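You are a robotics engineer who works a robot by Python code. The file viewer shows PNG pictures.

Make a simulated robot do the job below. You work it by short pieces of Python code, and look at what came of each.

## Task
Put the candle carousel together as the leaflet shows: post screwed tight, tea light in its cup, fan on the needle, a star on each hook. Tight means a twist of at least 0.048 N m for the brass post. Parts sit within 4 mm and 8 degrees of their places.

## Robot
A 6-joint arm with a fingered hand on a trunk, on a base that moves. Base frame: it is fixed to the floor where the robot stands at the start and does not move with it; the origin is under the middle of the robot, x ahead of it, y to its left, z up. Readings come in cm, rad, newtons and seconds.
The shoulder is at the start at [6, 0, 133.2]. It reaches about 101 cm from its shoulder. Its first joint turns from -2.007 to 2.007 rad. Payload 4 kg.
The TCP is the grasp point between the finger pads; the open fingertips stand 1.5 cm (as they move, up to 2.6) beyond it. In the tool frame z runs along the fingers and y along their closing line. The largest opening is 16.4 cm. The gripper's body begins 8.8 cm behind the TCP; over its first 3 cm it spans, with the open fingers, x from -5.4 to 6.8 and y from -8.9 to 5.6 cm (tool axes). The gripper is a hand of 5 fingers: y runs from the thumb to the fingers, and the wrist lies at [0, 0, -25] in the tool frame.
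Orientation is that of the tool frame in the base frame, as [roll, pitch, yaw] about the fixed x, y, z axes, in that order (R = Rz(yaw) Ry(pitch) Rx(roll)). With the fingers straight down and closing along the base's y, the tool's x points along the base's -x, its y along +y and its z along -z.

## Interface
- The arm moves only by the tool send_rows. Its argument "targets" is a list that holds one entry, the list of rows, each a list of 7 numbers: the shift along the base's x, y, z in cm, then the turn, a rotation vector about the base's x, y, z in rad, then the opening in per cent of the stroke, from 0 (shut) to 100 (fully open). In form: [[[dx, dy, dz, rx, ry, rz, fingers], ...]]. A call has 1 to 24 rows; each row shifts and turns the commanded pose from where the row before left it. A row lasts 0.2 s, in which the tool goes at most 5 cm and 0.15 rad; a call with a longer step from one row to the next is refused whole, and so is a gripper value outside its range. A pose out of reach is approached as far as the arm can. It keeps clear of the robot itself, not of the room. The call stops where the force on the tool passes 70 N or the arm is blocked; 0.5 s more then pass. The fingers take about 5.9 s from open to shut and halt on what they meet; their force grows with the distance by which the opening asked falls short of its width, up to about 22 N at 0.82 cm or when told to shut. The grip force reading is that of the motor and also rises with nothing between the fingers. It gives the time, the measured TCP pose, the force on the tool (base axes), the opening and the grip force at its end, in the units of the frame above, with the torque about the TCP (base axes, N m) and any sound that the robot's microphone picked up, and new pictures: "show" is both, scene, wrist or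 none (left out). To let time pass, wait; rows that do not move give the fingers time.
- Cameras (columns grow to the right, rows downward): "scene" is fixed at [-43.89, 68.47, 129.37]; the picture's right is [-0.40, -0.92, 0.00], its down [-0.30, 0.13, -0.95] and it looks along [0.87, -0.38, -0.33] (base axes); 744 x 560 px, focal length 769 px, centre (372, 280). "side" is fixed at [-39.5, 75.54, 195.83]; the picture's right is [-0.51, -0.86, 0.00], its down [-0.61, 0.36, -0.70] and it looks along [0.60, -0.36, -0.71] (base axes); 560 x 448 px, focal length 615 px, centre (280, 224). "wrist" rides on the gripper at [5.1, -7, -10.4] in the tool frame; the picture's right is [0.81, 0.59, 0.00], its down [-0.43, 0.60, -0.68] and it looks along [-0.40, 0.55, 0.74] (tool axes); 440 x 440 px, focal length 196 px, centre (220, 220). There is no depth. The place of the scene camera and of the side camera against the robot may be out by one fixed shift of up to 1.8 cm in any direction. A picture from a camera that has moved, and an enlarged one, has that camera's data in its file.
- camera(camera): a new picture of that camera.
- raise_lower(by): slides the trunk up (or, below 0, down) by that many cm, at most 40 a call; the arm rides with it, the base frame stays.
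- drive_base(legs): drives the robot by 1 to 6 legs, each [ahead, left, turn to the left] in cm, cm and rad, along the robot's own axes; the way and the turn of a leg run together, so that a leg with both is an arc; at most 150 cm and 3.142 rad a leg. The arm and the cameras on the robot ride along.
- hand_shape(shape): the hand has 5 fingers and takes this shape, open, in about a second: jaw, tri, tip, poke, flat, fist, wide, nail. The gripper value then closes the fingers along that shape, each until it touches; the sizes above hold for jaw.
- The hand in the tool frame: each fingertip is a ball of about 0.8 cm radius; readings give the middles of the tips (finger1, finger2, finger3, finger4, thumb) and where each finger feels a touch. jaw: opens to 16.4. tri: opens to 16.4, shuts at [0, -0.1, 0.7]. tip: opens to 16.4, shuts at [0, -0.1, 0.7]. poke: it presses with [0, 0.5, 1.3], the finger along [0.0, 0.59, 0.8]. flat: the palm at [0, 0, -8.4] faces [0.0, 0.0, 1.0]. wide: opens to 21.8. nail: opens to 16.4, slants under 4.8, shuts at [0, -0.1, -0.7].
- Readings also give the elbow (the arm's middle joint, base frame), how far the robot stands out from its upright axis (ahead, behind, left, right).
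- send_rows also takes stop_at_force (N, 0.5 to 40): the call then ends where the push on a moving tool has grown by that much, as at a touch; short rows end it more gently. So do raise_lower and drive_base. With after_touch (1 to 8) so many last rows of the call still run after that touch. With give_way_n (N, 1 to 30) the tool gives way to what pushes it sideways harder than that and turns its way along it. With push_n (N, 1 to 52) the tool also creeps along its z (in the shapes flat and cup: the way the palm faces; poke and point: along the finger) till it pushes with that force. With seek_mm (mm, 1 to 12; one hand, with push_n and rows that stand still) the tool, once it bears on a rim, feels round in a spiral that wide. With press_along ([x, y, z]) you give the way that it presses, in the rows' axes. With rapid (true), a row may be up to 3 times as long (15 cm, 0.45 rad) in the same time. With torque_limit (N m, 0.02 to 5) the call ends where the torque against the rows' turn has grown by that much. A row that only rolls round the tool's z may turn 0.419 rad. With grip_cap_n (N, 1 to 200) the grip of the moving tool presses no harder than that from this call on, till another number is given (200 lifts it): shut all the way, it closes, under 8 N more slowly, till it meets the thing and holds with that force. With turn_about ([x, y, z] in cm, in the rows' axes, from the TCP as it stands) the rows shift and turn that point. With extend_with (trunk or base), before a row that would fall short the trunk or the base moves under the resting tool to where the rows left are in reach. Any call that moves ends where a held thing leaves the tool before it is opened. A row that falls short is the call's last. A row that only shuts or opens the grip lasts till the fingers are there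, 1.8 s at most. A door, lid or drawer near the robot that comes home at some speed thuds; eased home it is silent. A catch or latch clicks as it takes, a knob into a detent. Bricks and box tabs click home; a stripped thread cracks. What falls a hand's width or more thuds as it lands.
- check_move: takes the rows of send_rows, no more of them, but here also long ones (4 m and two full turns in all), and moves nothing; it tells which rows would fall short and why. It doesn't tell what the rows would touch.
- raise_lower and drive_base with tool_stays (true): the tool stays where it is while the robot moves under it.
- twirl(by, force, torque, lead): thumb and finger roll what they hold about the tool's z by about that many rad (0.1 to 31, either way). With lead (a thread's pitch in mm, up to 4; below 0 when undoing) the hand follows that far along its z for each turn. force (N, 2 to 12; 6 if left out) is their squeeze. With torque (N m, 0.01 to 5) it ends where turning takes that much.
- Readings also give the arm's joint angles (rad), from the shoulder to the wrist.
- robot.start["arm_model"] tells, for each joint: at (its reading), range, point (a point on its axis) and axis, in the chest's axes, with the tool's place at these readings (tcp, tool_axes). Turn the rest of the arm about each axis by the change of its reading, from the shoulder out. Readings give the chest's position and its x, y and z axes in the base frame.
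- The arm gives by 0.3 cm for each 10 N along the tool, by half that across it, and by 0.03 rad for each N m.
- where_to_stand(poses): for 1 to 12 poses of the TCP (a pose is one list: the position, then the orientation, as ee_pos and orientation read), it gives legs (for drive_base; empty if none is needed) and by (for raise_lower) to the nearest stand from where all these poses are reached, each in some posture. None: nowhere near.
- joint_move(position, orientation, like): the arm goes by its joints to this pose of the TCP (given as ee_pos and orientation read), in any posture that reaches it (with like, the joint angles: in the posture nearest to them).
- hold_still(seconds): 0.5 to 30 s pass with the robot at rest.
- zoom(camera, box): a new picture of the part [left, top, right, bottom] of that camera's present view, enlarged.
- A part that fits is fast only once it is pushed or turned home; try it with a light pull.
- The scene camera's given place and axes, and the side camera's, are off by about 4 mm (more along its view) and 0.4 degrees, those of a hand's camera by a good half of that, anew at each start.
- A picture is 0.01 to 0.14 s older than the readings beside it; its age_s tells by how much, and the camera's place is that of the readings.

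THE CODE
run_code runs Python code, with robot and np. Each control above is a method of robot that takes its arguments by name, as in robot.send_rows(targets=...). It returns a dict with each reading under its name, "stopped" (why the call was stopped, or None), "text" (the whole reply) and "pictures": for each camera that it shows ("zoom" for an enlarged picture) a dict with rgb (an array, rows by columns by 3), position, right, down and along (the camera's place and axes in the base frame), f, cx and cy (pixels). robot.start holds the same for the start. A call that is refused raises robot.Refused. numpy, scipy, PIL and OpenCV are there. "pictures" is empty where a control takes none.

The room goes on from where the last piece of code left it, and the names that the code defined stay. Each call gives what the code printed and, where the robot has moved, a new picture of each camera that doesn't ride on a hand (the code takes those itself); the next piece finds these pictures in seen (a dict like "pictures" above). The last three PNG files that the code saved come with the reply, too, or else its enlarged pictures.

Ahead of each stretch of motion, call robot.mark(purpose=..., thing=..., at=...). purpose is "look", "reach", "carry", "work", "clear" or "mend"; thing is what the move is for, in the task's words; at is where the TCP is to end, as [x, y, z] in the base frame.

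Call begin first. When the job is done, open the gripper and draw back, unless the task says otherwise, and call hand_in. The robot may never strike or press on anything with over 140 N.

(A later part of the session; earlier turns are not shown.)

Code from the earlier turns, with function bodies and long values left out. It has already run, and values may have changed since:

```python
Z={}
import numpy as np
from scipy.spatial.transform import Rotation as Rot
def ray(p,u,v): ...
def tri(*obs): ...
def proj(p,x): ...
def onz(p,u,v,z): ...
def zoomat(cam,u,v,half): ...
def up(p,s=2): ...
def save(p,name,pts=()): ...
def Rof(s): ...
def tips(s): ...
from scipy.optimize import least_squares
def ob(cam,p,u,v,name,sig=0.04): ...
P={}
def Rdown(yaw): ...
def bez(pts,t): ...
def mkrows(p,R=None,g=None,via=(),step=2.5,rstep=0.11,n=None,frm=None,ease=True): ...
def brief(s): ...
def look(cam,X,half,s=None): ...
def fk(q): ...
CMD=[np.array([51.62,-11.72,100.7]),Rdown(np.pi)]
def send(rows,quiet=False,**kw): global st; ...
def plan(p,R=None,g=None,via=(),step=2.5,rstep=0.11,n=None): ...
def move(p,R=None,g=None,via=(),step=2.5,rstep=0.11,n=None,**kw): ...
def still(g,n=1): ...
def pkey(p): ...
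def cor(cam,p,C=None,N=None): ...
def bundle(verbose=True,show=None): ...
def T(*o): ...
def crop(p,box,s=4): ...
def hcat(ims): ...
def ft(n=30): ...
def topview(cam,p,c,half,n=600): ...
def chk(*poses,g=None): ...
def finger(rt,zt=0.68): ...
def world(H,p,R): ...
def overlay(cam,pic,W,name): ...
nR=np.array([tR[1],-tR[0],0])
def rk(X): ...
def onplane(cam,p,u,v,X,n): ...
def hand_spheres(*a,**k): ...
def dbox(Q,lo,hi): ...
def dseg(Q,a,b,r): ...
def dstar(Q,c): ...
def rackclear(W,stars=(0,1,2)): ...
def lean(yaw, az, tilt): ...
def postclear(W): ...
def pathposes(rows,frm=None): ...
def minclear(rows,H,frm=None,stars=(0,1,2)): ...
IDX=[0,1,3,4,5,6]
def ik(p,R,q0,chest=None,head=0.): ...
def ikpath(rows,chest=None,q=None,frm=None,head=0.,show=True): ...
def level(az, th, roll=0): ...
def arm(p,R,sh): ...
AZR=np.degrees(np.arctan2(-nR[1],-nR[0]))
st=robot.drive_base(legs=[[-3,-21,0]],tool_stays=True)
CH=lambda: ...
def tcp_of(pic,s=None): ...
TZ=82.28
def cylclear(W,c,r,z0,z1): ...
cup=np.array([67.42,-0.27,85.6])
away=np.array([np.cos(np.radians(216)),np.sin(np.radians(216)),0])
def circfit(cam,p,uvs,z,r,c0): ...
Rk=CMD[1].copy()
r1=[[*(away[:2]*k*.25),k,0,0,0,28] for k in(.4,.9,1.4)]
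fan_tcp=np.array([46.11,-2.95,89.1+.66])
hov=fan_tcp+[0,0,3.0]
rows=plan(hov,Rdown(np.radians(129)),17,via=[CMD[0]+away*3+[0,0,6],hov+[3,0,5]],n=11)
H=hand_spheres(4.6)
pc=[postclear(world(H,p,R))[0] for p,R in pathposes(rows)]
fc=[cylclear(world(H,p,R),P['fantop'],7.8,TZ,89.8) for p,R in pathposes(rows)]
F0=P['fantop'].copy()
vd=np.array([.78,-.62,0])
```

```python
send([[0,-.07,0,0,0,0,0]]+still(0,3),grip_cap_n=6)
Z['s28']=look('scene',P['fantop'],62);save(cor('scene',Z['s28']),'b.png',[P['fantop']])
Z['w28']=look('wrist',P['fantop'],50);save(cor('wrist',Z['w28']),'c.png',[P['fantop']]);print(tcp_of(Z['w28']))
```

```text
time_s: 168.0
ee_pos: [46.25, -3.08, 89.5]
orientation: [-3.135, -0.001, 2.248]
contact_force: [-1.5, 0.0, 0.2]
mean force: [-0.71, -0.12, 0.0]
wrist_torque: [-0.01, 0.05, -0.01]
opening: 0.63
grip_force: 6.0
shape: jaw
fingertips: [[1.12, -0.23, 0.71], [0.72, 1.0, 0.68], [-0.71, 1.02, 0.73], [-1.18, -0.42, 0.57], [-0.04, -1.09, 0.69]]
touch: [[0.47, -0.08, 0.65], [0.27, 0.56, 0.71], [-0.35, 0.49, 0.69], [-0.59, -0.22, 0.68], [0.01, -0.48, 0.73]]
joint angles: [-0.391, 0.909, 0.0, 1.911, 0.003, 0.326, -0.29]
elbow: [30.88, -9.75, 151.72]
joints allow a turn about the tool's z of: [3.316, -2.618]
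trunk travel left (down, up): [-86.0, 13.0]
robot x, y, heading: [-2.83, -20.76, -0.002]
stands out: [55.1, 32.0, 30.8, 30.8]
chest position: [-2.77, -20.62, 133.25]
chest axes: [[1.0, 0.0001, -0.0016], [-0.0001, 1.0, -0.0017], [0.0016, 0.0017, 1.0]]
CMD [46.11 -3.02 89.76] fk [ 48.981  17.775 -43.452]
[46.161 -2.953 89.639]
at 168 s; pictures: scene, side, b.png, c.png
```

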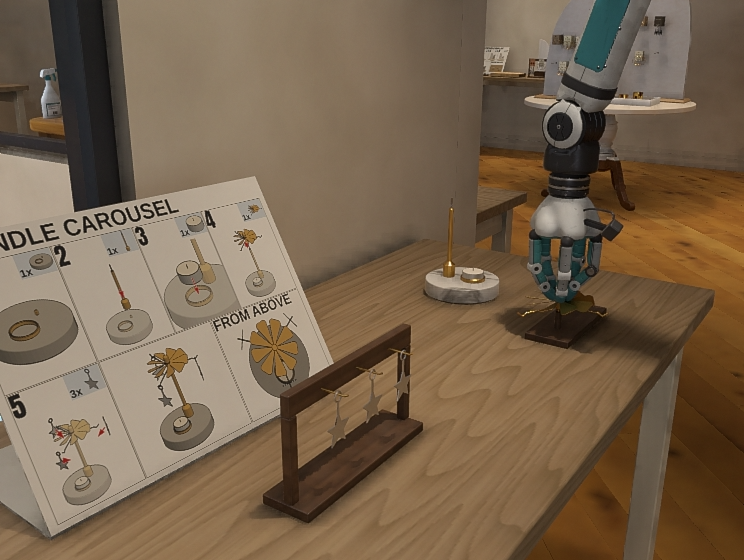

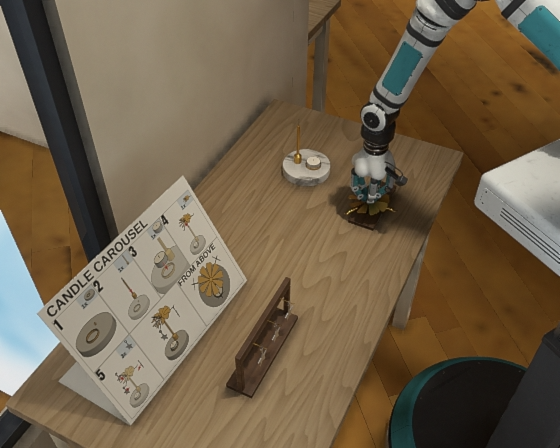

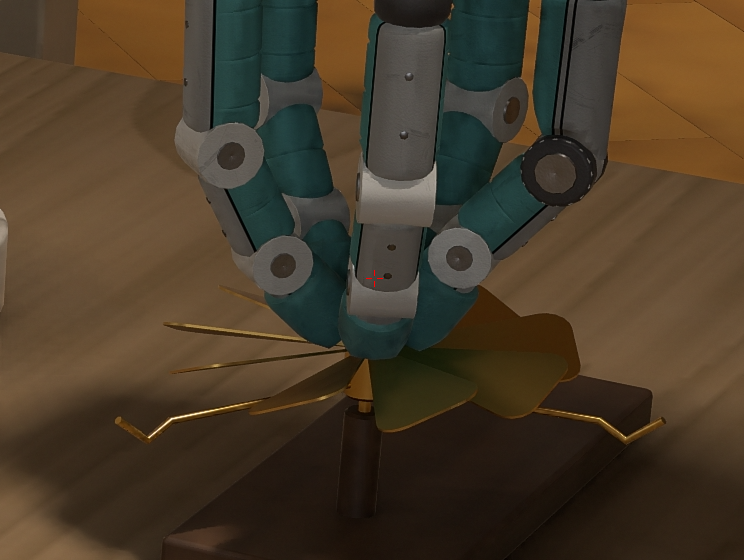

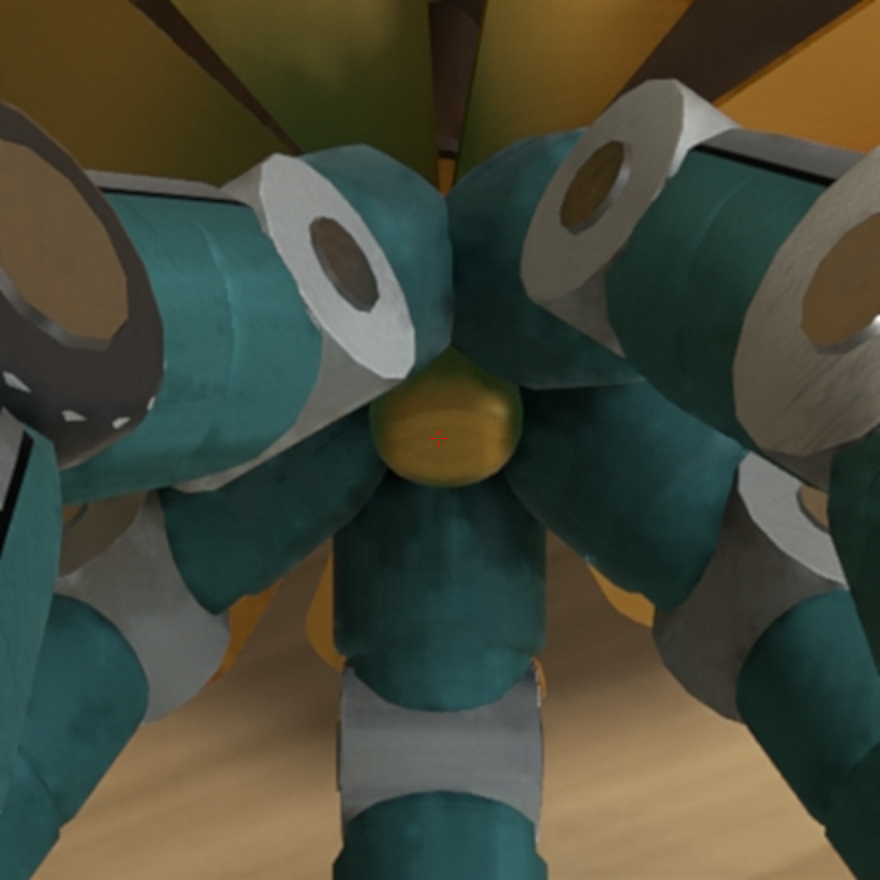

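```python
ND=np.array([71.2,2.45,99.38]);ROLL=144
R=level(0,0,ROLL);print('camera at',R@[5.1,-7,-10.4])
for dz in(-12,-20):
  ch=CH()+[0,0,dz]
  for th in(5,8):
    print('dz',dz,'th',th)
    q0=np.array([-.3,.8,0,2,0,-1.2,2.5])
    for i,k in((1,.7),(3,.7),(3,4)):
        q,e,m=ik(P['r%d'%i]+[0,0,-3.6]+nR*k,level(AZR,th,ROLL),np.array([-1.5,.8,0,2,1,-1.2,2.2]),ch);print('  rack',i,k,q[IDX],round(e,2),round(m,2))
    for az in(-35,-25,0,19,50,60,70):
        a=np.radians(az);q,e,m=ik(np.array([ND[0]-8.5*np.cos(a),ND[1]-8.5*np.sin(a),93.6]),level(az,th,ROLL),np.array([-.3,.8,0,2,-(a-.33)*1.3,-1.2,2.5]),ch);print('  hook',az,q[IDX],round(e,2),round(m,2))
```

```text
camera at [-10.4    -0.011   8.661]
dz -12 th 5
  rack 1 0.7 [-1.693  1.225  1.586  1.177 -1.347  2.208] 0.0 0.07
  rack 3 0.7 [-1.567  1.137  1.922  1.01  -1.439  2.444] 0.0 -0.03
  rack 3 4 [-1.638  1.13   1.969  1.078 -1.463  2.476] 0.0 -0.05
  hook -35 [-0.804  1.251  1.357  1.481 -1.416  1.979] 0.0 -0.0
  hook -25 [-0.777  1.162  1.586  1.271 -1.355  2.137] 0.0 0.06
  hook 0 [-0.587  1.05   1.962  0.597 -1.375  2.441] 0.0 0.04
  hook 19 [-0.322  1.033  2.052 -0.01  -1.427  2.514] 0.0 -0.01
  hook 50 [ 0.054  1.091  1.806 -0.959 -1.339  2.714] 0.0 0.07
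  hook 60 [ 0.114  1.146  1.634 -1.215 -1.347  2.853] 0.0 0.07
  hook 70 [ 0.146  1.227  1.417 -1.434 -1.397  3.009] 0.0 -0.01
dz -12 th 8
  rack 1 0.7 [-1.69   1.192  1.609  1.193 -1.293  2.195] 0.0 0.12
  rack 3 0.7 [-1.564  1.101  1.945  1.013 -1.38   2.432] 0.0 0.03
  rack 3 4 [-1.635  1.093  1.993  1.078 -1.404  2.464] 0.0 0.01
  hook -35 [-0.801  1.219  1.38   1.508 -1.369  1.966] 0.0 0.04
  hook -25 [-0.775  1.13   1.607  1.292 -1.302  2.121] 0.0 0.11
  hook 0 [-0.585  1.015  1.981  0.602 -1.309  2.43 ] 0.0 0.1
  hook 19 [-0.322  0.996  2.071 -0.01  -1.357  2.514] 0.0 0.06
  hook 50 [ 0.052  1.057  1.826 -0.971 -1.279  2.729] 0.0 0.13
  hook 60 [ 0.111  1.114  1.654 -1.233 -1.293  2.869] 0.0 0.12
  hook 70 [ 0.144  1.196  1.439 -1.459 -1.349  3.023] 0.0 -0.02
dz -20 th 5
  rack 1 0.7 [-1.693  1.021  1.724  1.191 -1.323  2.145] 0.0 0.09
  rack 3 0.7 [-1.567  0.912  2.062  1.022 -1.394  2.371] 0.0 0.02
  rack 3 4 [-1.638  0.899  2.111  1.087 -1.421  2.398] 0.0 -0.01
  hook -35 [-0.804  1.061  1.484  1.491 -1.41   1.916] 0.0 0.0
  hook -25 [-0.777  0.966  1.706  1.288 -1.332  2.062] 0.0 0.08
  hook 0 [-0.587  0.826  2.084  0.611 -1.292  2.381] 0.0 0.12
  hook 19 [-0.322  0.799  2.178 -0.01  -1.318  2.515] 0.0 0.1
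  hook 50 [ 0.054  0.881  1.926 -0.979 -1.288  2.792] 0.0 0.13
  hook 60 [ 0.114  0.947  1.753 -1.233 -1.32   2.931] 0.0 0.07
  hook 70 [ 0.146  1.036  1.541 -1.446 -1.389  3.076] 0.0 -0.07
dz -20 th 8
  rack 1 0.7 [-1.69   0.99   1.74   1.213 -1.267  2.125] 0.0 0.15
  rack 3 0.7 [-1.564  0.875  2.079  1.03  -1.332  2.352] 0.0 0.08
  rack 3 4 [-1.634  0.862  2.128  1.094 -1.36   2.379] 0.0 0.05
  hook -35 [-0.801  1.032  1.499  1.522 -1.365  1.896] 0.0 0.05
  hook -25 [-0.774  0.936  1.719  1.314 -1.28   2.039] 0.0 0.13
  hook 0 [-0.585  0.791  2.097  0.621 -1.221  2.365] 0.0 0.19
  hook 19 [-0.322  0.762  2.19  -0.01  -1.241  2.516] 0.0 0.17
  hook 50 [ 0.052  0.848  1.938 -0.998 -1.226  2.814] 0.0 0.19
  hook 60 [ 0.111  0.917  1.766 -1.258 -1.265  2.954] 0.0 0.05
  hook 70 [ 0.144  1.007  1.555 -1.476 -1.342  3.097] 0.0 -0.09
at 168 s; pictures: none, as the robot has not moved
```

```python
robot.mark(purpose='carry',thing='fan',at=[71.2,2.45,101.2])
CMD[0]=np.array([46.17,-2.99,89.7])
r1=[[0,0,h,0,0,0,0] for h in(.4,.8,1.1,1.3)];p1=CMD[0]+[0,0,3.6]
hov=np.array([ND[0],ND[1],104.2])
r2=mkrows(hov,Rdown(np.radians(181)),0,via=[p1+[0,0,10],[55,-1,107],hov+[-3,-.6,2]],frm=(p1,CMD[1]),n=15,ease=False)
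r2=r2[:-1]+[[*(np.array(r2[-1][:6])*k),0] for k in (0.55,0.3,0.15)]
print([(round(float(np.hypot(*(p-ND)[:2])),1),round(float(p[2]),1)) for p,R in pathposes(r1+r2)])
ck=robot.check_move(targets=[r1+r2])['text'];print(ck)
if ck.startswith('every'):
    send(r1+r2)
    Z['s29']=look('scene',ND+[0,0,1.5],62);save(cor('scene',Z['s29']),'a.png')
    Z['d29']=look('side',ND+[0,0,1.5],47);save(cor('side',Z['d29']),'b.png')
    Z['w29']=look('wrist',ND-[0,0,2],110);save(cor('wrist',Z['w29']),'c.png',[ND,ND-[0,0,2],ND-[0,0,11.7]]);print(tcp_of(Z['w29']))
```

```text
[(25.6, 90.1), (25.6, 90.9), (25.6, 92.0), (25.6, 93.3), (25.4, 95.4), (24.9, 97.5), (23.9, 99.4), (22.5, 101.1), (20.8, 102.4), (18.9, 103.5), (16.9, 104.3), (14.9, 104.9), (12.7, 105.3), (10.6, 105.5), (8.4, 105.6), (6.3, 105.6), (4.1, 105.4), (2.0, 105.0), (0.9, 104.5), (0.3, 104.3), (0.0, 104.2)]
every row is in reach
fingertips at the last pose, as now bent (base frame): [[70.2, 2.1, 103.4], [70.5, 3.4, 103.4], [71.9, 3.4, 103.4], [72.4, 2.0, 103.5], [71.3, 1.3, 103.4]]
time_s: 173.3
ee_pos: [71.2, 2.38, 104.17]
orientation: [-3.137, -0.006, -3.128]
contact_force: [-0.5, 0.6, 0.0]
wrist_torque: [-0.01, 0.02, 0.01]
opening: 0.44
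grip_force: 6.3
shape: jaw
fingertips: [[1.07, -0.43, 0.65], [0.72, 0.86, 0.65], [-0.71, 1.02, 0.73], [-1.1, -0.33, 0.69], [-0.04, -1.09, 0.69]]
touch: [[0.47, -0.26, 0.69], [0.28, 0.54, 0.71], [-0.39, 0.53, 0.69], [-0.68, -0.21, 0.65], [0.0, -0.53, 0.71]]
joint angles: [-0.33, 1.159, 0.0, 0.869, -0.003, 1.117, -1.253]
elbow: [35.15, -9.92, 143.72]
joints allow a turn about the tool's z of: [4.189, -1.745]
trunk travel left (down, up): [-86.0, 13.0]
robot x, y, heading: [-2.83, -20.76, -0.002]
stands out: [80.0, 32.0, 30.8, 30.8]
chest position: [-2.7, -20.73, 133.23]
chest axes: [[1.0, 0.0, -0.0023], [0.0, 1.0, -0.0017], [0.0023, 0.0017, 1.0]]
CMD [ 71.2    2.45 104.2 ] fk [ 73.854  23.209 -28.716]
[ 71.162   2.58  104.248]
at 173 s; pictures: scene, side, a.png, b.png, c.png
```

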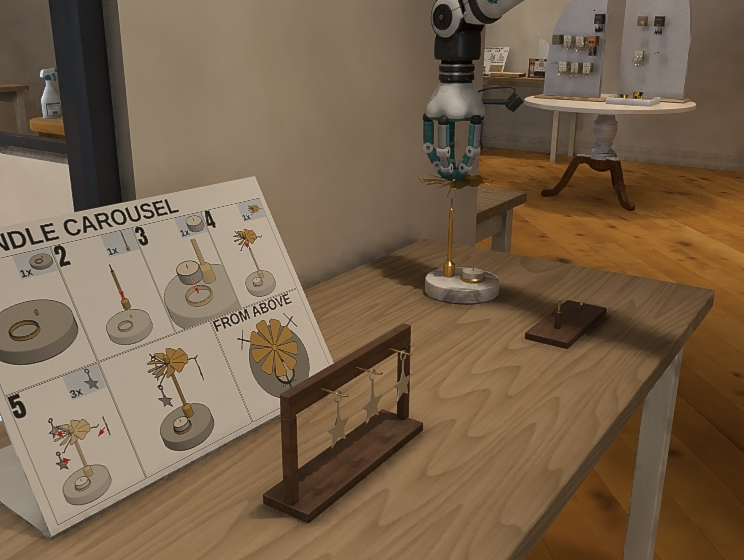

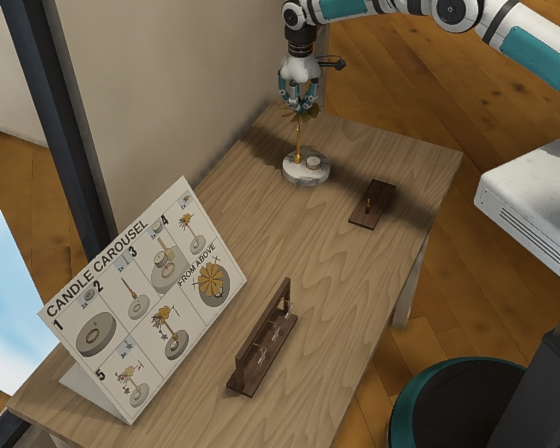

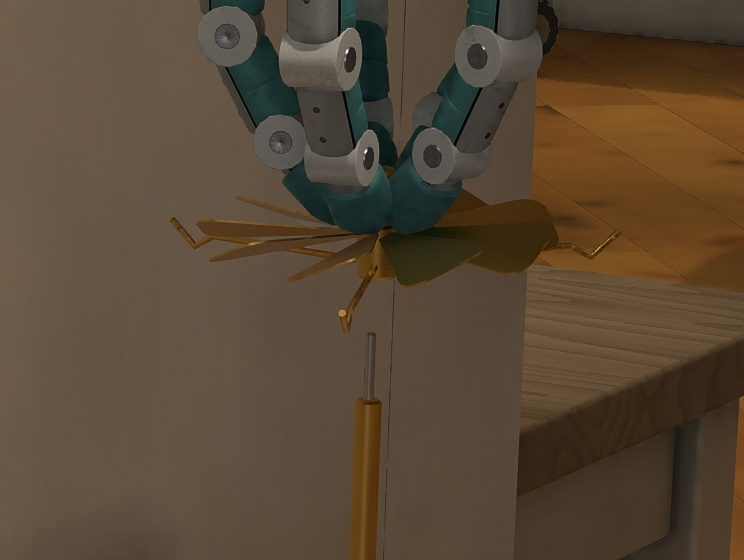

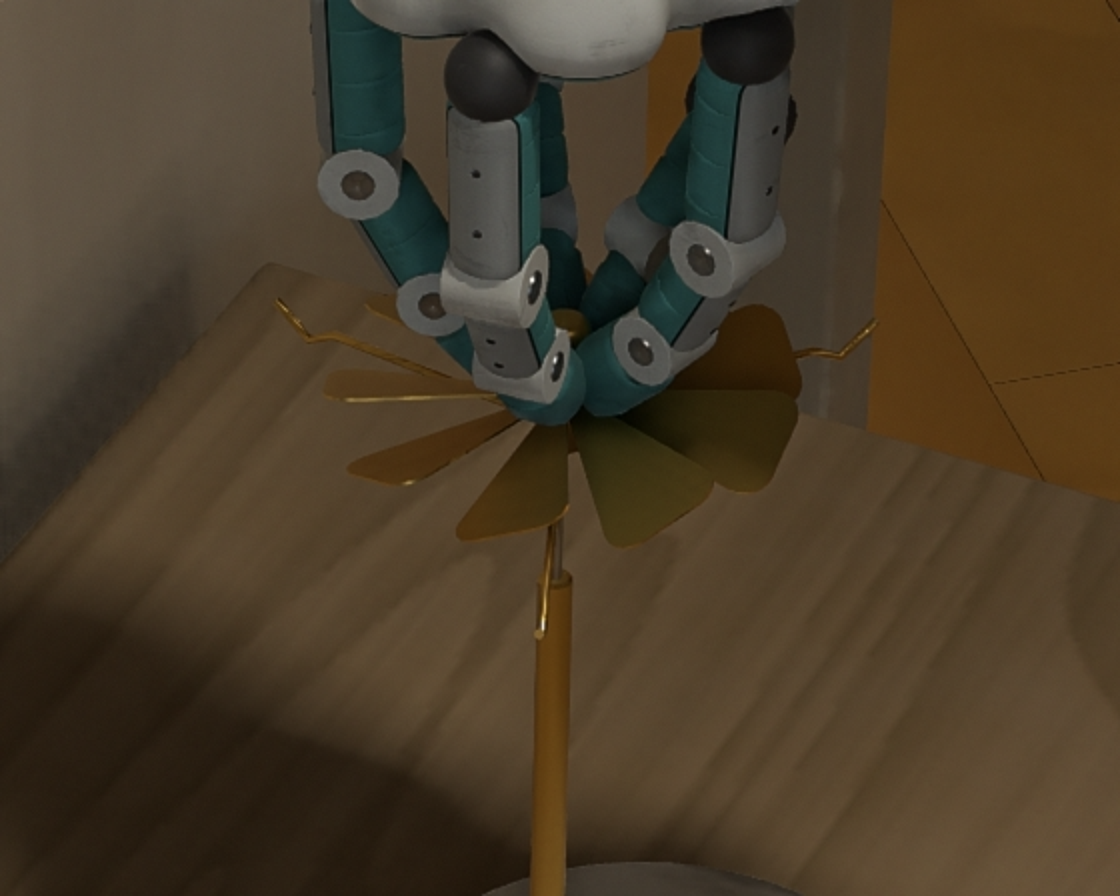

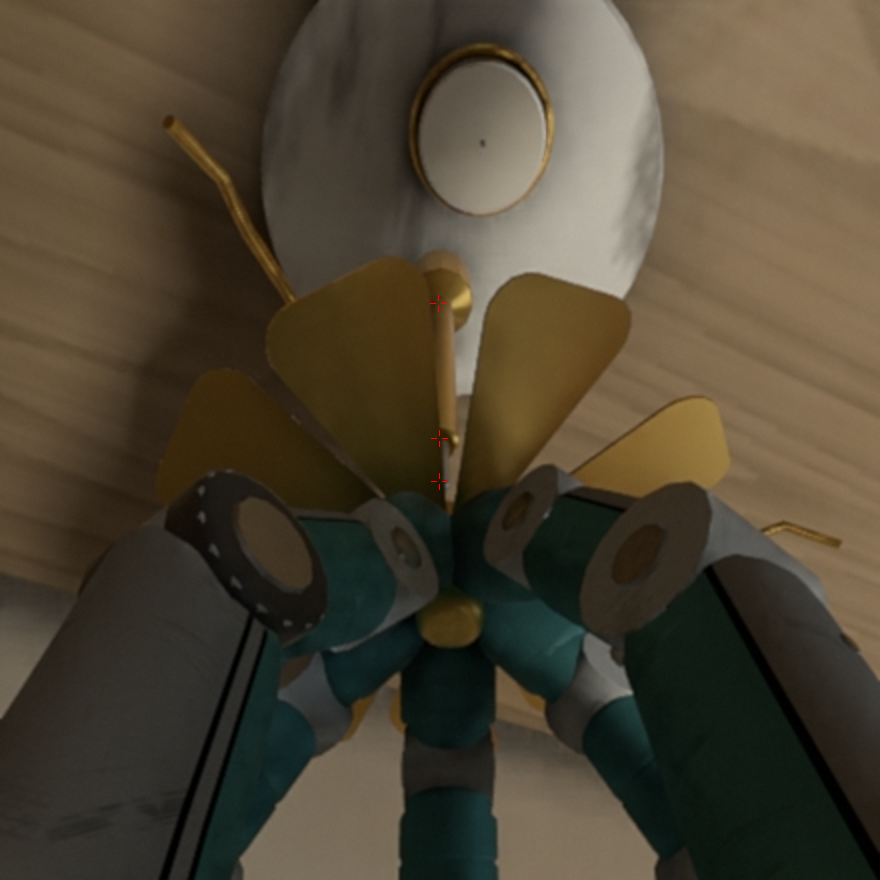

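```python
Z['w29b']=look('wrist',ND-[0,0,1],45);save(cor('wrist',Z['w29b']),'c.png',[ND,ND-[0,0,2],ND-[0,0,11.7]])
Z['s29p']=look('scene',F0-[0,0,3],62);save(Z['s29p'],'a.png')
HT,HV,HK=(7.66,-2.5),(6.77,-3.19),(6.1,-2.78)
def fanpt(k,w):
    if w=='top': return np.zeros(3)
    if w=='bot': return np.array([0,0,-3.18])
    r,z={'t':HT,'v':HV,'k':HK}[w];a=np.radians(120*k);return np.array([r*np.cos(a),r*np.sin(a),z])
def fanR(x): return Rot.from_rotvec([x[3],x[4],0]).as_matrix()@Rot.from_rotvec([0,0,x[5]]).as_matrix()
def fanW(x,k,w): return x[:3]+fanR(x)@fanpt(k,w)
def fitfan(obs,x0,pivot=None):
    qs=[cor(c,p) for c,p,*_ in obs]
    def f(x):
        r=[]
        for q,(c,p,u,v,k,w) in zip(qs,obs):
            X=fanW(x,k,w);r+=list((proj(q,X)-[u,v])*((X-q['position'])@q['along'])/q['f'])
        if pivot is not None: r+=list((x[:3]+fanR(x)@[0,0,-pivot]-ND)*.7)
        return np.array(r)
    s=least_squares(f,np.array(x0,float));print('fan top',s.x[:3],'tilt',np.degrees(s.x[3:5]),'az',np.degrees(s.x[5]),'res',np.round(s.fun,2));return s.x
o=[('scene',Z['s29'],*a) for a in[(342,313,0,'t'),(346,331,0,'v'),(620,231,1,'t'),(589,257,1,'v'),(172,219,2,'t'),(195,247,2,'v'),(376,274,0,'bot')]]
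o+=[('side',Z['d29'],*a) for a in[(539.5,635,0,'t'),(876,322,1,'t'),(839,355,1,'v'),(279,301,2,'t'),(310,339,2,'v')]]
fx=fitfan(o,[*ND[:2],104.2,0,0,np.radians(145)])
print(fanW(fx,0,'bot'),T(('scene',Z['s29'],371.5,332),('side',Z['d23'],378,48)),T(('scene',Z['s29'],369.3,401),('side',Z['d29'],555,578)))
```

```text
fan top [ 71.033   2.526 104.261] tilt [-1.697 -0.329] az 143.7659150462109 res [ 0.    0.01  0.   -0.01 -0.04 -0.    0.04 -0.01  0.02  0.    0.02 -0.04
  0.03  0.06 -0.02 -0.02 -0.   -0.04  0.    0.05 -0.06  0.   -0.    0.02]
[ 71.051   2.432 101.083] (array([71.219,  2.452, 99.395]), [0.01, 0.01]) (array([71.168,  2.477, 97.351]), [0.01, 0.01])
at 173 s; pictures: c.png, a.png
```

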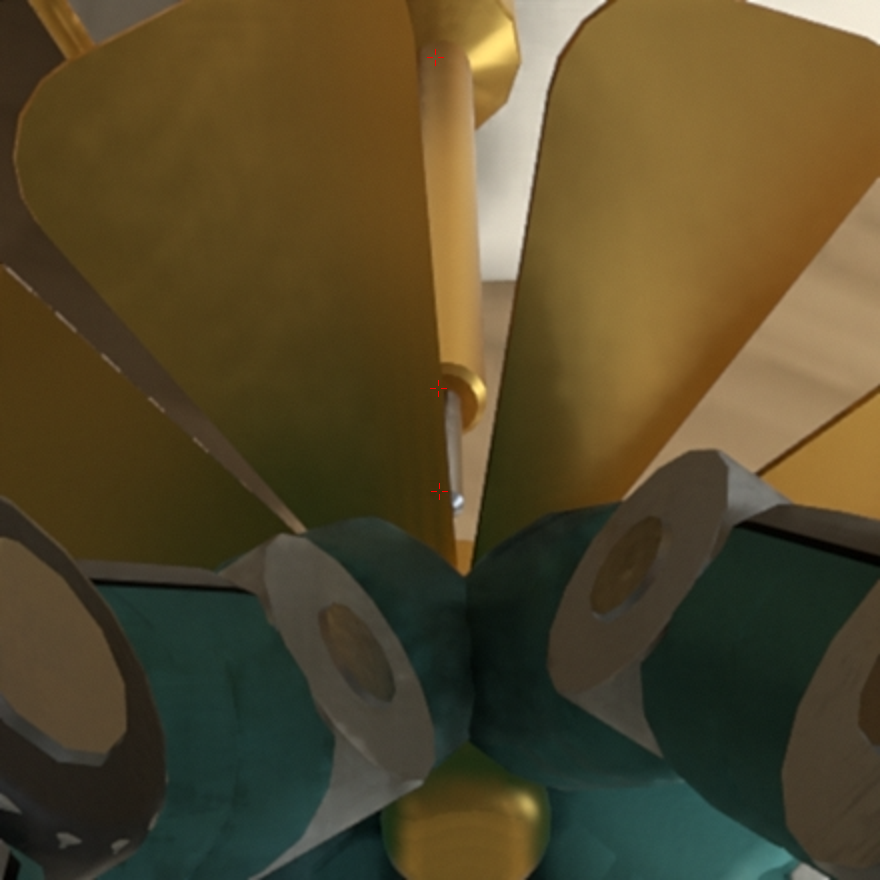

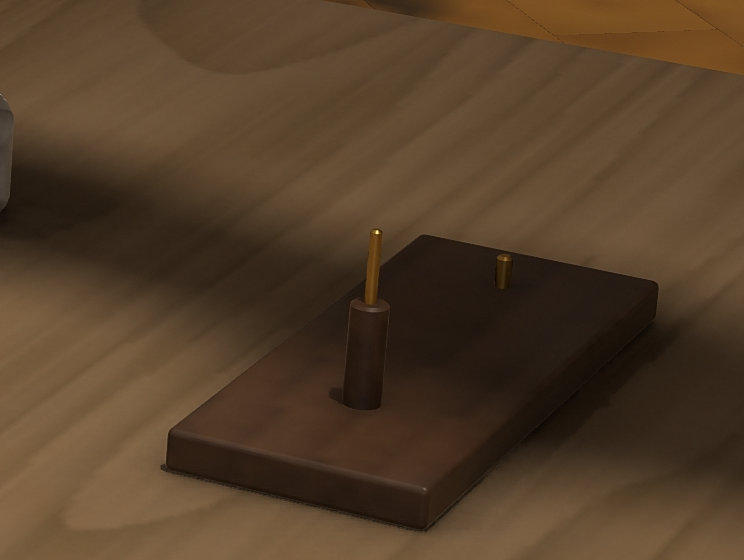

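```python
ND=np.array([71.19,2.46,99.39])
send([[.075,-.03,-.72,.014,.003,0,0]]*2)
Z['s30']=look('scene',ND+[0,0,1.5],62);save(cor('scene',Z['s30']),'a.png')
Z['d30']=look('side',ND+[0,0,1.5],47);save(cor('side',Z['d30']),'b.png')
Z['w30']=look('wrist',ND-[0,0,1],45);save(cor('wrist',Z['w30']),'c.png');print(tcp_of(Z['w30']))
```

```text
time_s: 174.1
ee_pos: [71.3, 2.31, 102.57]
orientation: [3.121, -0.01, -3.129]
contact_force: [0.4, 0.8, 0.1]
wrist_torque: [-0.02, 0.02, 0.0]
opening: 0.44
grip_force: 5.9
shape: jaw
fingertips: [[1.07, -0.43, 0.65], [0.72, 0.86, 0.65], [-0.71, 1.02, 0.73], [-1.1, -0.33, 0.69], [-0.04, -1.09, 0.69]]
touch: [[0.61, -0.03, 0.77], [0.45, 0.4, 0.76], [-0.39, 0.54, 0.66], [-0.61, -0.2, 0.68], [0.07, -0.49, 0.68]]
joint angles: [-0.319, 1.189, 0.0, 0.855, 0.028, 1.098, -1.278]
elbow: [35.38, -10.34, 142.61]
joints allow a turn about the tool's z of: [4.189, -1.745]
trunk travel left (down, up): [-86.0, 13.0]
robot x, y, heading: [-2.83, -20.76, -0.002]
stands out: [80.3, 32.0, 30.8, 30.8]
chest position: [-2.68, -20.73, 133.23]
chest axes: [[1.0, 0.0001, -0.0025], [-0.0001, 1.0, -0.0017], [0.0025, 0.0017, 1.0]]
CMD [ 71.35   2.39 102.76] fk [ 74.027  23.161 -30.336]
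[ 71.356   2.385 102.636]
at 174 s; pictures: scene, side, a.png, b.png, c.png
```

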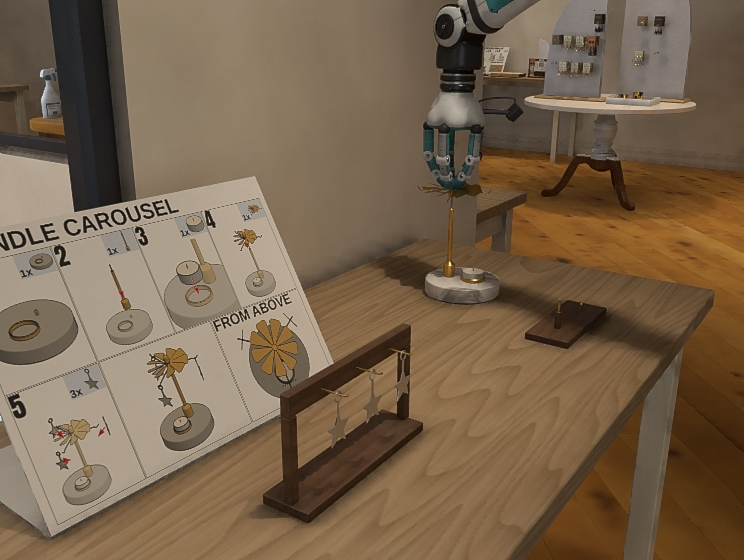

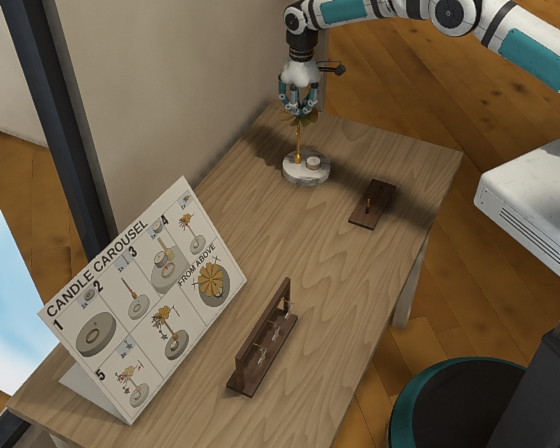

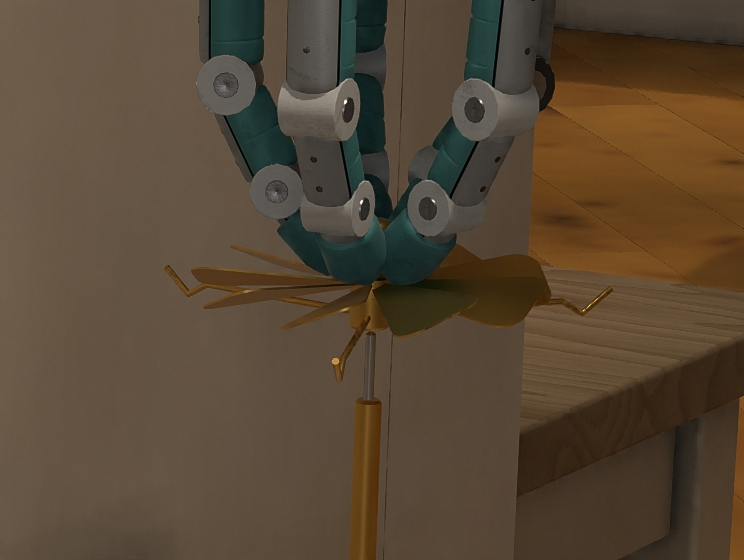

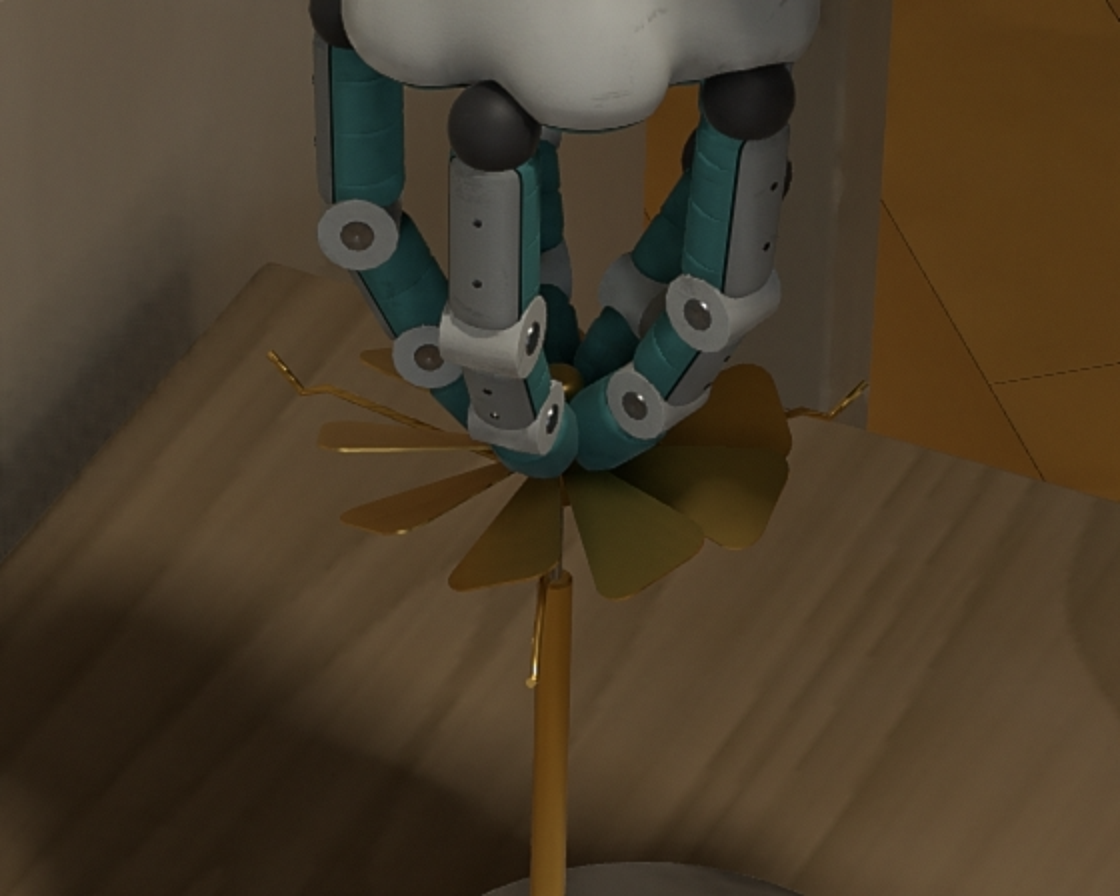

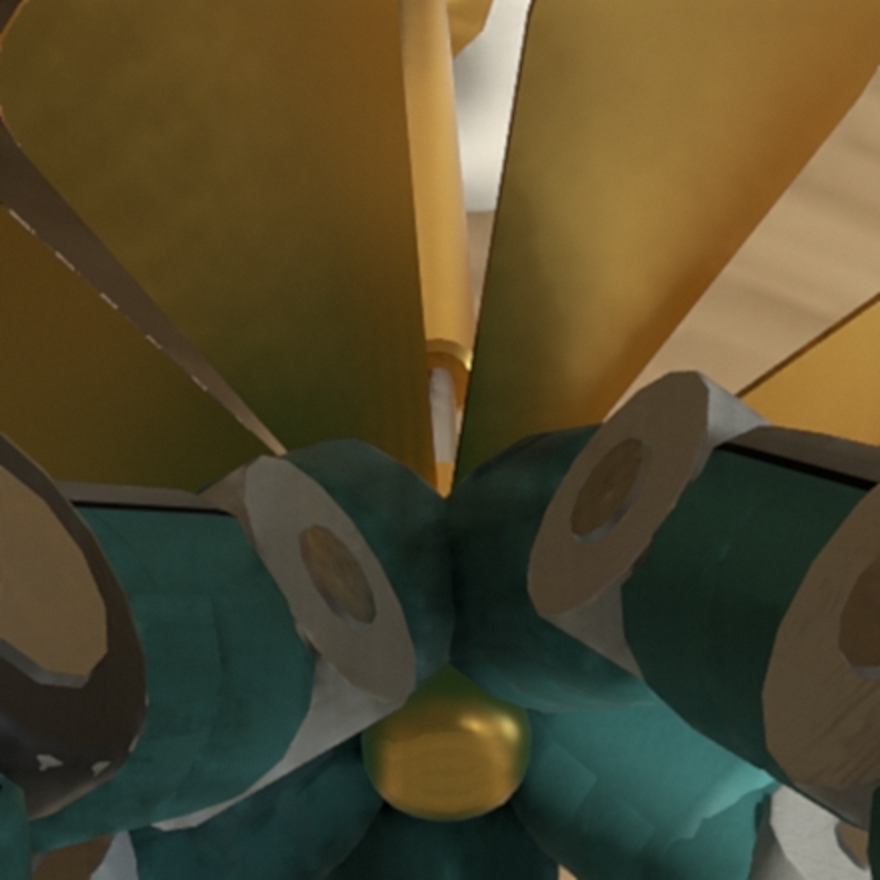

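```python
c0=CMD[0].copy();Rk=CMD[1].copy()
send([[-.02,-.03,-.15,0,0,0,0]]+[[0,0,-.22,0,0,0,0]]*6+[[0,0,-.1,0,0,0,0]]*2,stop_at_force=3)
Z['s31']=look('scene',ND+[0,0,1.5],62);save(cor('scene',Z['s31']),'a.png')
Z['d31']=look('side',ND+[0,0,1.5],47);save(cor('side',Z['d31']),'b.png')
```

```text
time_s: 176.0
ee_pos: [71.34, 2.17, 101.15]
orientation: [3.121, -0.011, -3.129]
contact_force: [-1.0, 1.2, -0.2]
wrist_torque: [0.01, 0.0, -0.04]
opening: 0.62
grip_force: 4.1
shape: jaw
fingertips: [[1.07, -0.43, 0.65], [0.72, 0.86, 0.65], [-0.74, 0.95, 0.6], [-1.1, -0.47, 0.71], [-0.04, -1.09, 0.69]]
touch: [[0.52, -0.18, 0.7], [0.3, 0.48, 0.64], [-0.37, 0.43, 0.61], [-0.63, -0.28, 0.68], [-0.04, -0.52, 0.68]]
joint angles: [-0.318, 1.215, 0.0, 0.845, 0.028, 1.082, -1.279]
elbow: [35.96, -10.21, 141.81]
joints allow a turn about the tool's z of: [4.189, -1.745]
trunk travel left (down, up): [-86.0, 13.0]
robot x, y, heading: [-2.83, -20.76, -0.002]
stands out: [80.3, 32.0, 30.8, 30.8]
chest position: [-2.7, -20.73, 133.23]
chest axes: [[1.0, 0.0001, -0.0024], [-0.0001, 1.0, -0.0018], [0.0024, 0.0018, 1.0]]
CMD [ 71.33   2.36 101.09] fk [ 74.046  23.086 -31.83 ]
at 176 s; pictures: scene, side, a.png, b.png
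```

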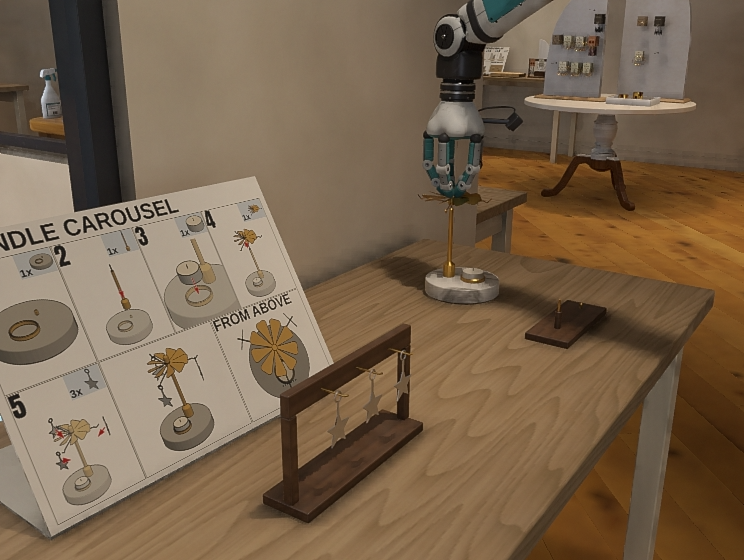

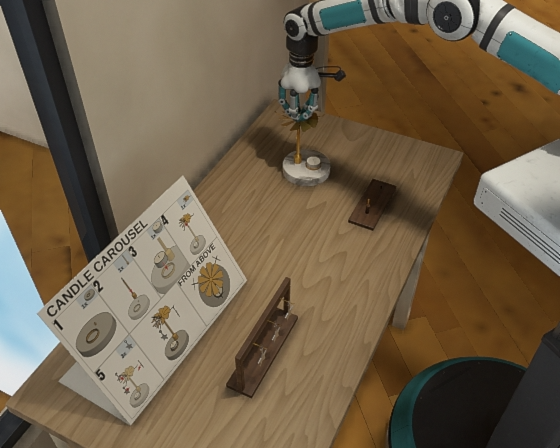

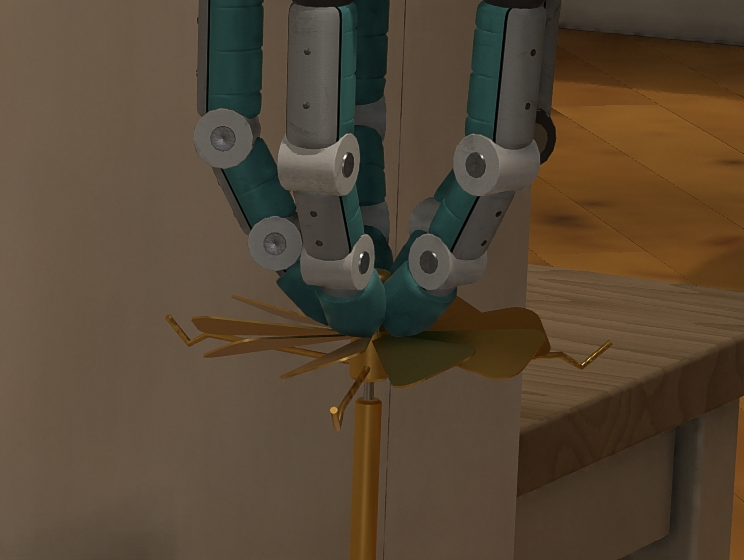

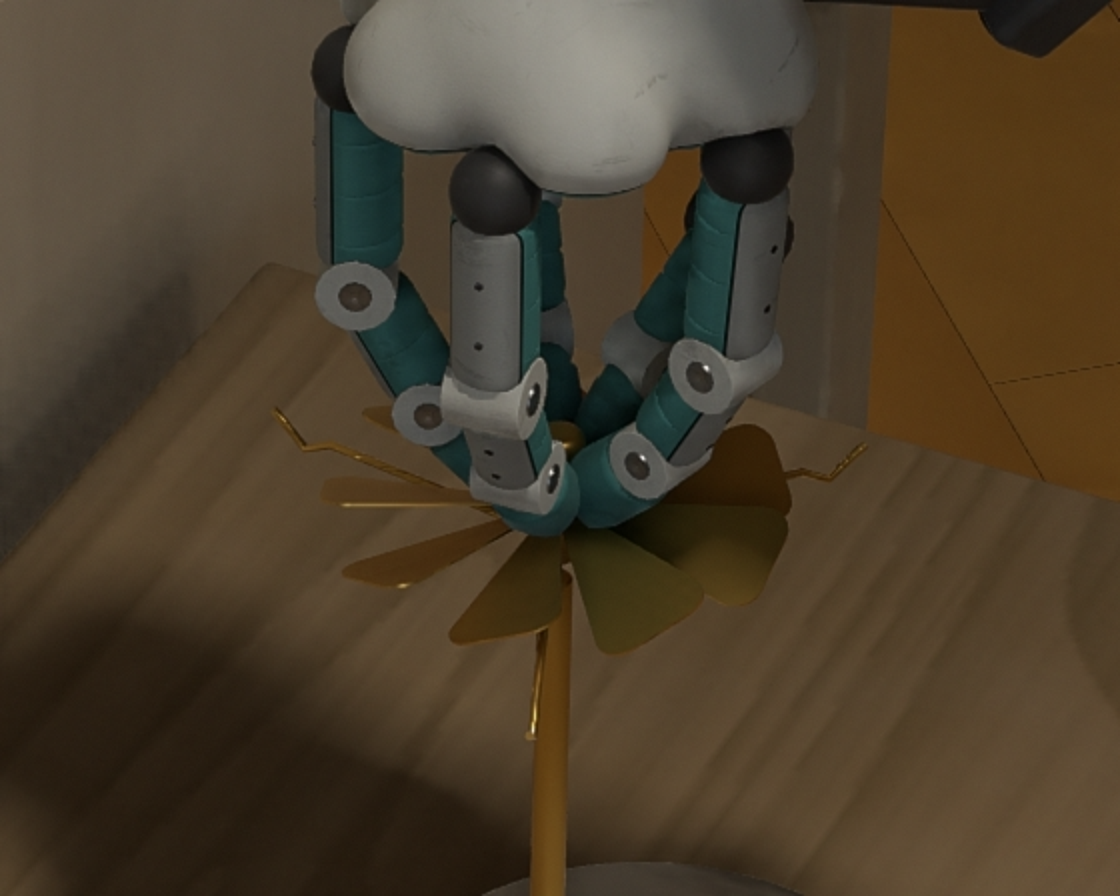

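```python
send([[-.03,.04,-.1,0,0,0,0],[0,0,-.1,0,0,0,0]],quiet=True);print(st['contact_force'])
robot.mark(purpose='clear',thing='fan',at=list(CMD[0]+[0,0,3.4]))
send(still(19,2)+[[0,0,h,0,0,0,19] for h in(.5,1.1,1.2,.6)])
Z['s32']=look('scene',ND+[0,0,1.5],62);save(cor('scene',Z['s32']),'a.png')
Z['d32']=look('side',ND+[0,0,1.5],47);save(cor('side',Z['d32']),'b.png')
Z['w32']=look('wrist',ND-[0,0,2],110);save(cor('wrist',Z['w32']),'c.png')
def margins(ch,th):
    o=[]
    for i,k in((1,.7),(1,4),(3,.7),(3,4)):
        q,e,m=ik(P['r%d'%i]+[0,0,-3.6]+nR*k,level(AZR,th,ROLL),np.array([-1.5,.8,0,2,1,-1.2,2.2]),ch);o.append(m-e)
    for az,r in((-35,7.5),(-35,11),(19,7.5),(19,11),(62,7.5),(62,11)):
        a=np.radians(az);q,e,m=ik(np.array([ND[0]-r*np.cos(a),ND[1]-r*np.sin(a),93.8]),level(az,th,ROLL-(10 if az>50 else 0)),np.array([-.3,.8,0,2,-(a-.33)*1.3,-1.2,2.5]),ch);o.append(m-e)
    return np.round(o,2)
for dx,dy in((0,0),(-8,0),(-8,-6)):
    for dz in(-20,-25,-30): print(dx,dy,dz,margins(CH()+[dx,dy,dz],6))
```

```text
[-0.2, 0.2, 0.0]
time_s: 179.3
ee_pos: [71.35, 2.42, 104.29]
orientation: [3.119, -0.01, -3.129]
contact_force: [0.4, 0.0, -1.0]
wrist_torque: [-0.02, 0.0, 0.01]
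opening: 3.02
grip_force: 0.0
shape: jaw
fingertips: [[2.17, -0.76, 0.7], [1.43, 1.99, 0.73], [-1.36, 1.89, 0.68], [-2.24, -0.8, 0.71], [0.03, -2.34, 0.71]]
joint angles: [-0.319, 1.161, 0.0, 0.866, 0.028, 1.117, -1.276]
elbow: [35.09, -10.24, 143.92]
joints allow a turn about the tool's z of: [4.189, -1.745]
trunk travel left (down, up): [-86.0, 13.0]
robot x, y, heading: [-2.83, -20.76, -0.002]
stands out: [81.0, 32.0, 30.8, 30.8]
chest position: [-2.7, -20.73, 133.23]
chest axes: [[1.0, 0.0, -0.0023], [0.0, 1.0, -0.0018], [0.0023, 0.0018, 1.0]]
CMD [ 71.3    2.4  104.29] fk [ 73.947  23.142 -28.739]
0 0 -20 [ 0.11  0.08  0.04  0.01  0.03 -0.01  0.14  0.07  0.11  0.08]
0 0 -25 [ 0.13  0.1   0.08  0.05  0.03 -0.01  0.24  0.17  0.13  0.09]
0 0 -30 [ 0.16  0.12  0.13  0.09  0.04 -0.    0.32  0.21  0.06  0.07]
-8 0 -20 [0.16 0.12 0.08 0.04 0.1  0.06 0.3  0.23 0.02 0.05]
-8 0 -25 [ 0.19  0.15  0.13  0.09  0.1   0.06  0.38  0.31 -0.03 -0.01]
-8 0 -30 [ 0.23  0.19  0.19  0.15  0.11  0.07  0.45  0.41 -0.1  -0.08]
-8 -6 -20 [0.23 0.19 0.16 0.12 0.06 0.02 0.34 0.27 0.05 0.08]
-8 -6 -25 [ 0.25  0.21  0.2   0.16  0.06  0.02  0.41  0.35 -0.01  0.02]
-8 -6 -30 [ 0.28  0.24  0.25  0.21  0.06  0.02  0.5   0.44 -0.08 -0.05]
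at 179 s; pictures: scene, side, a.png, b.png, c.png
```

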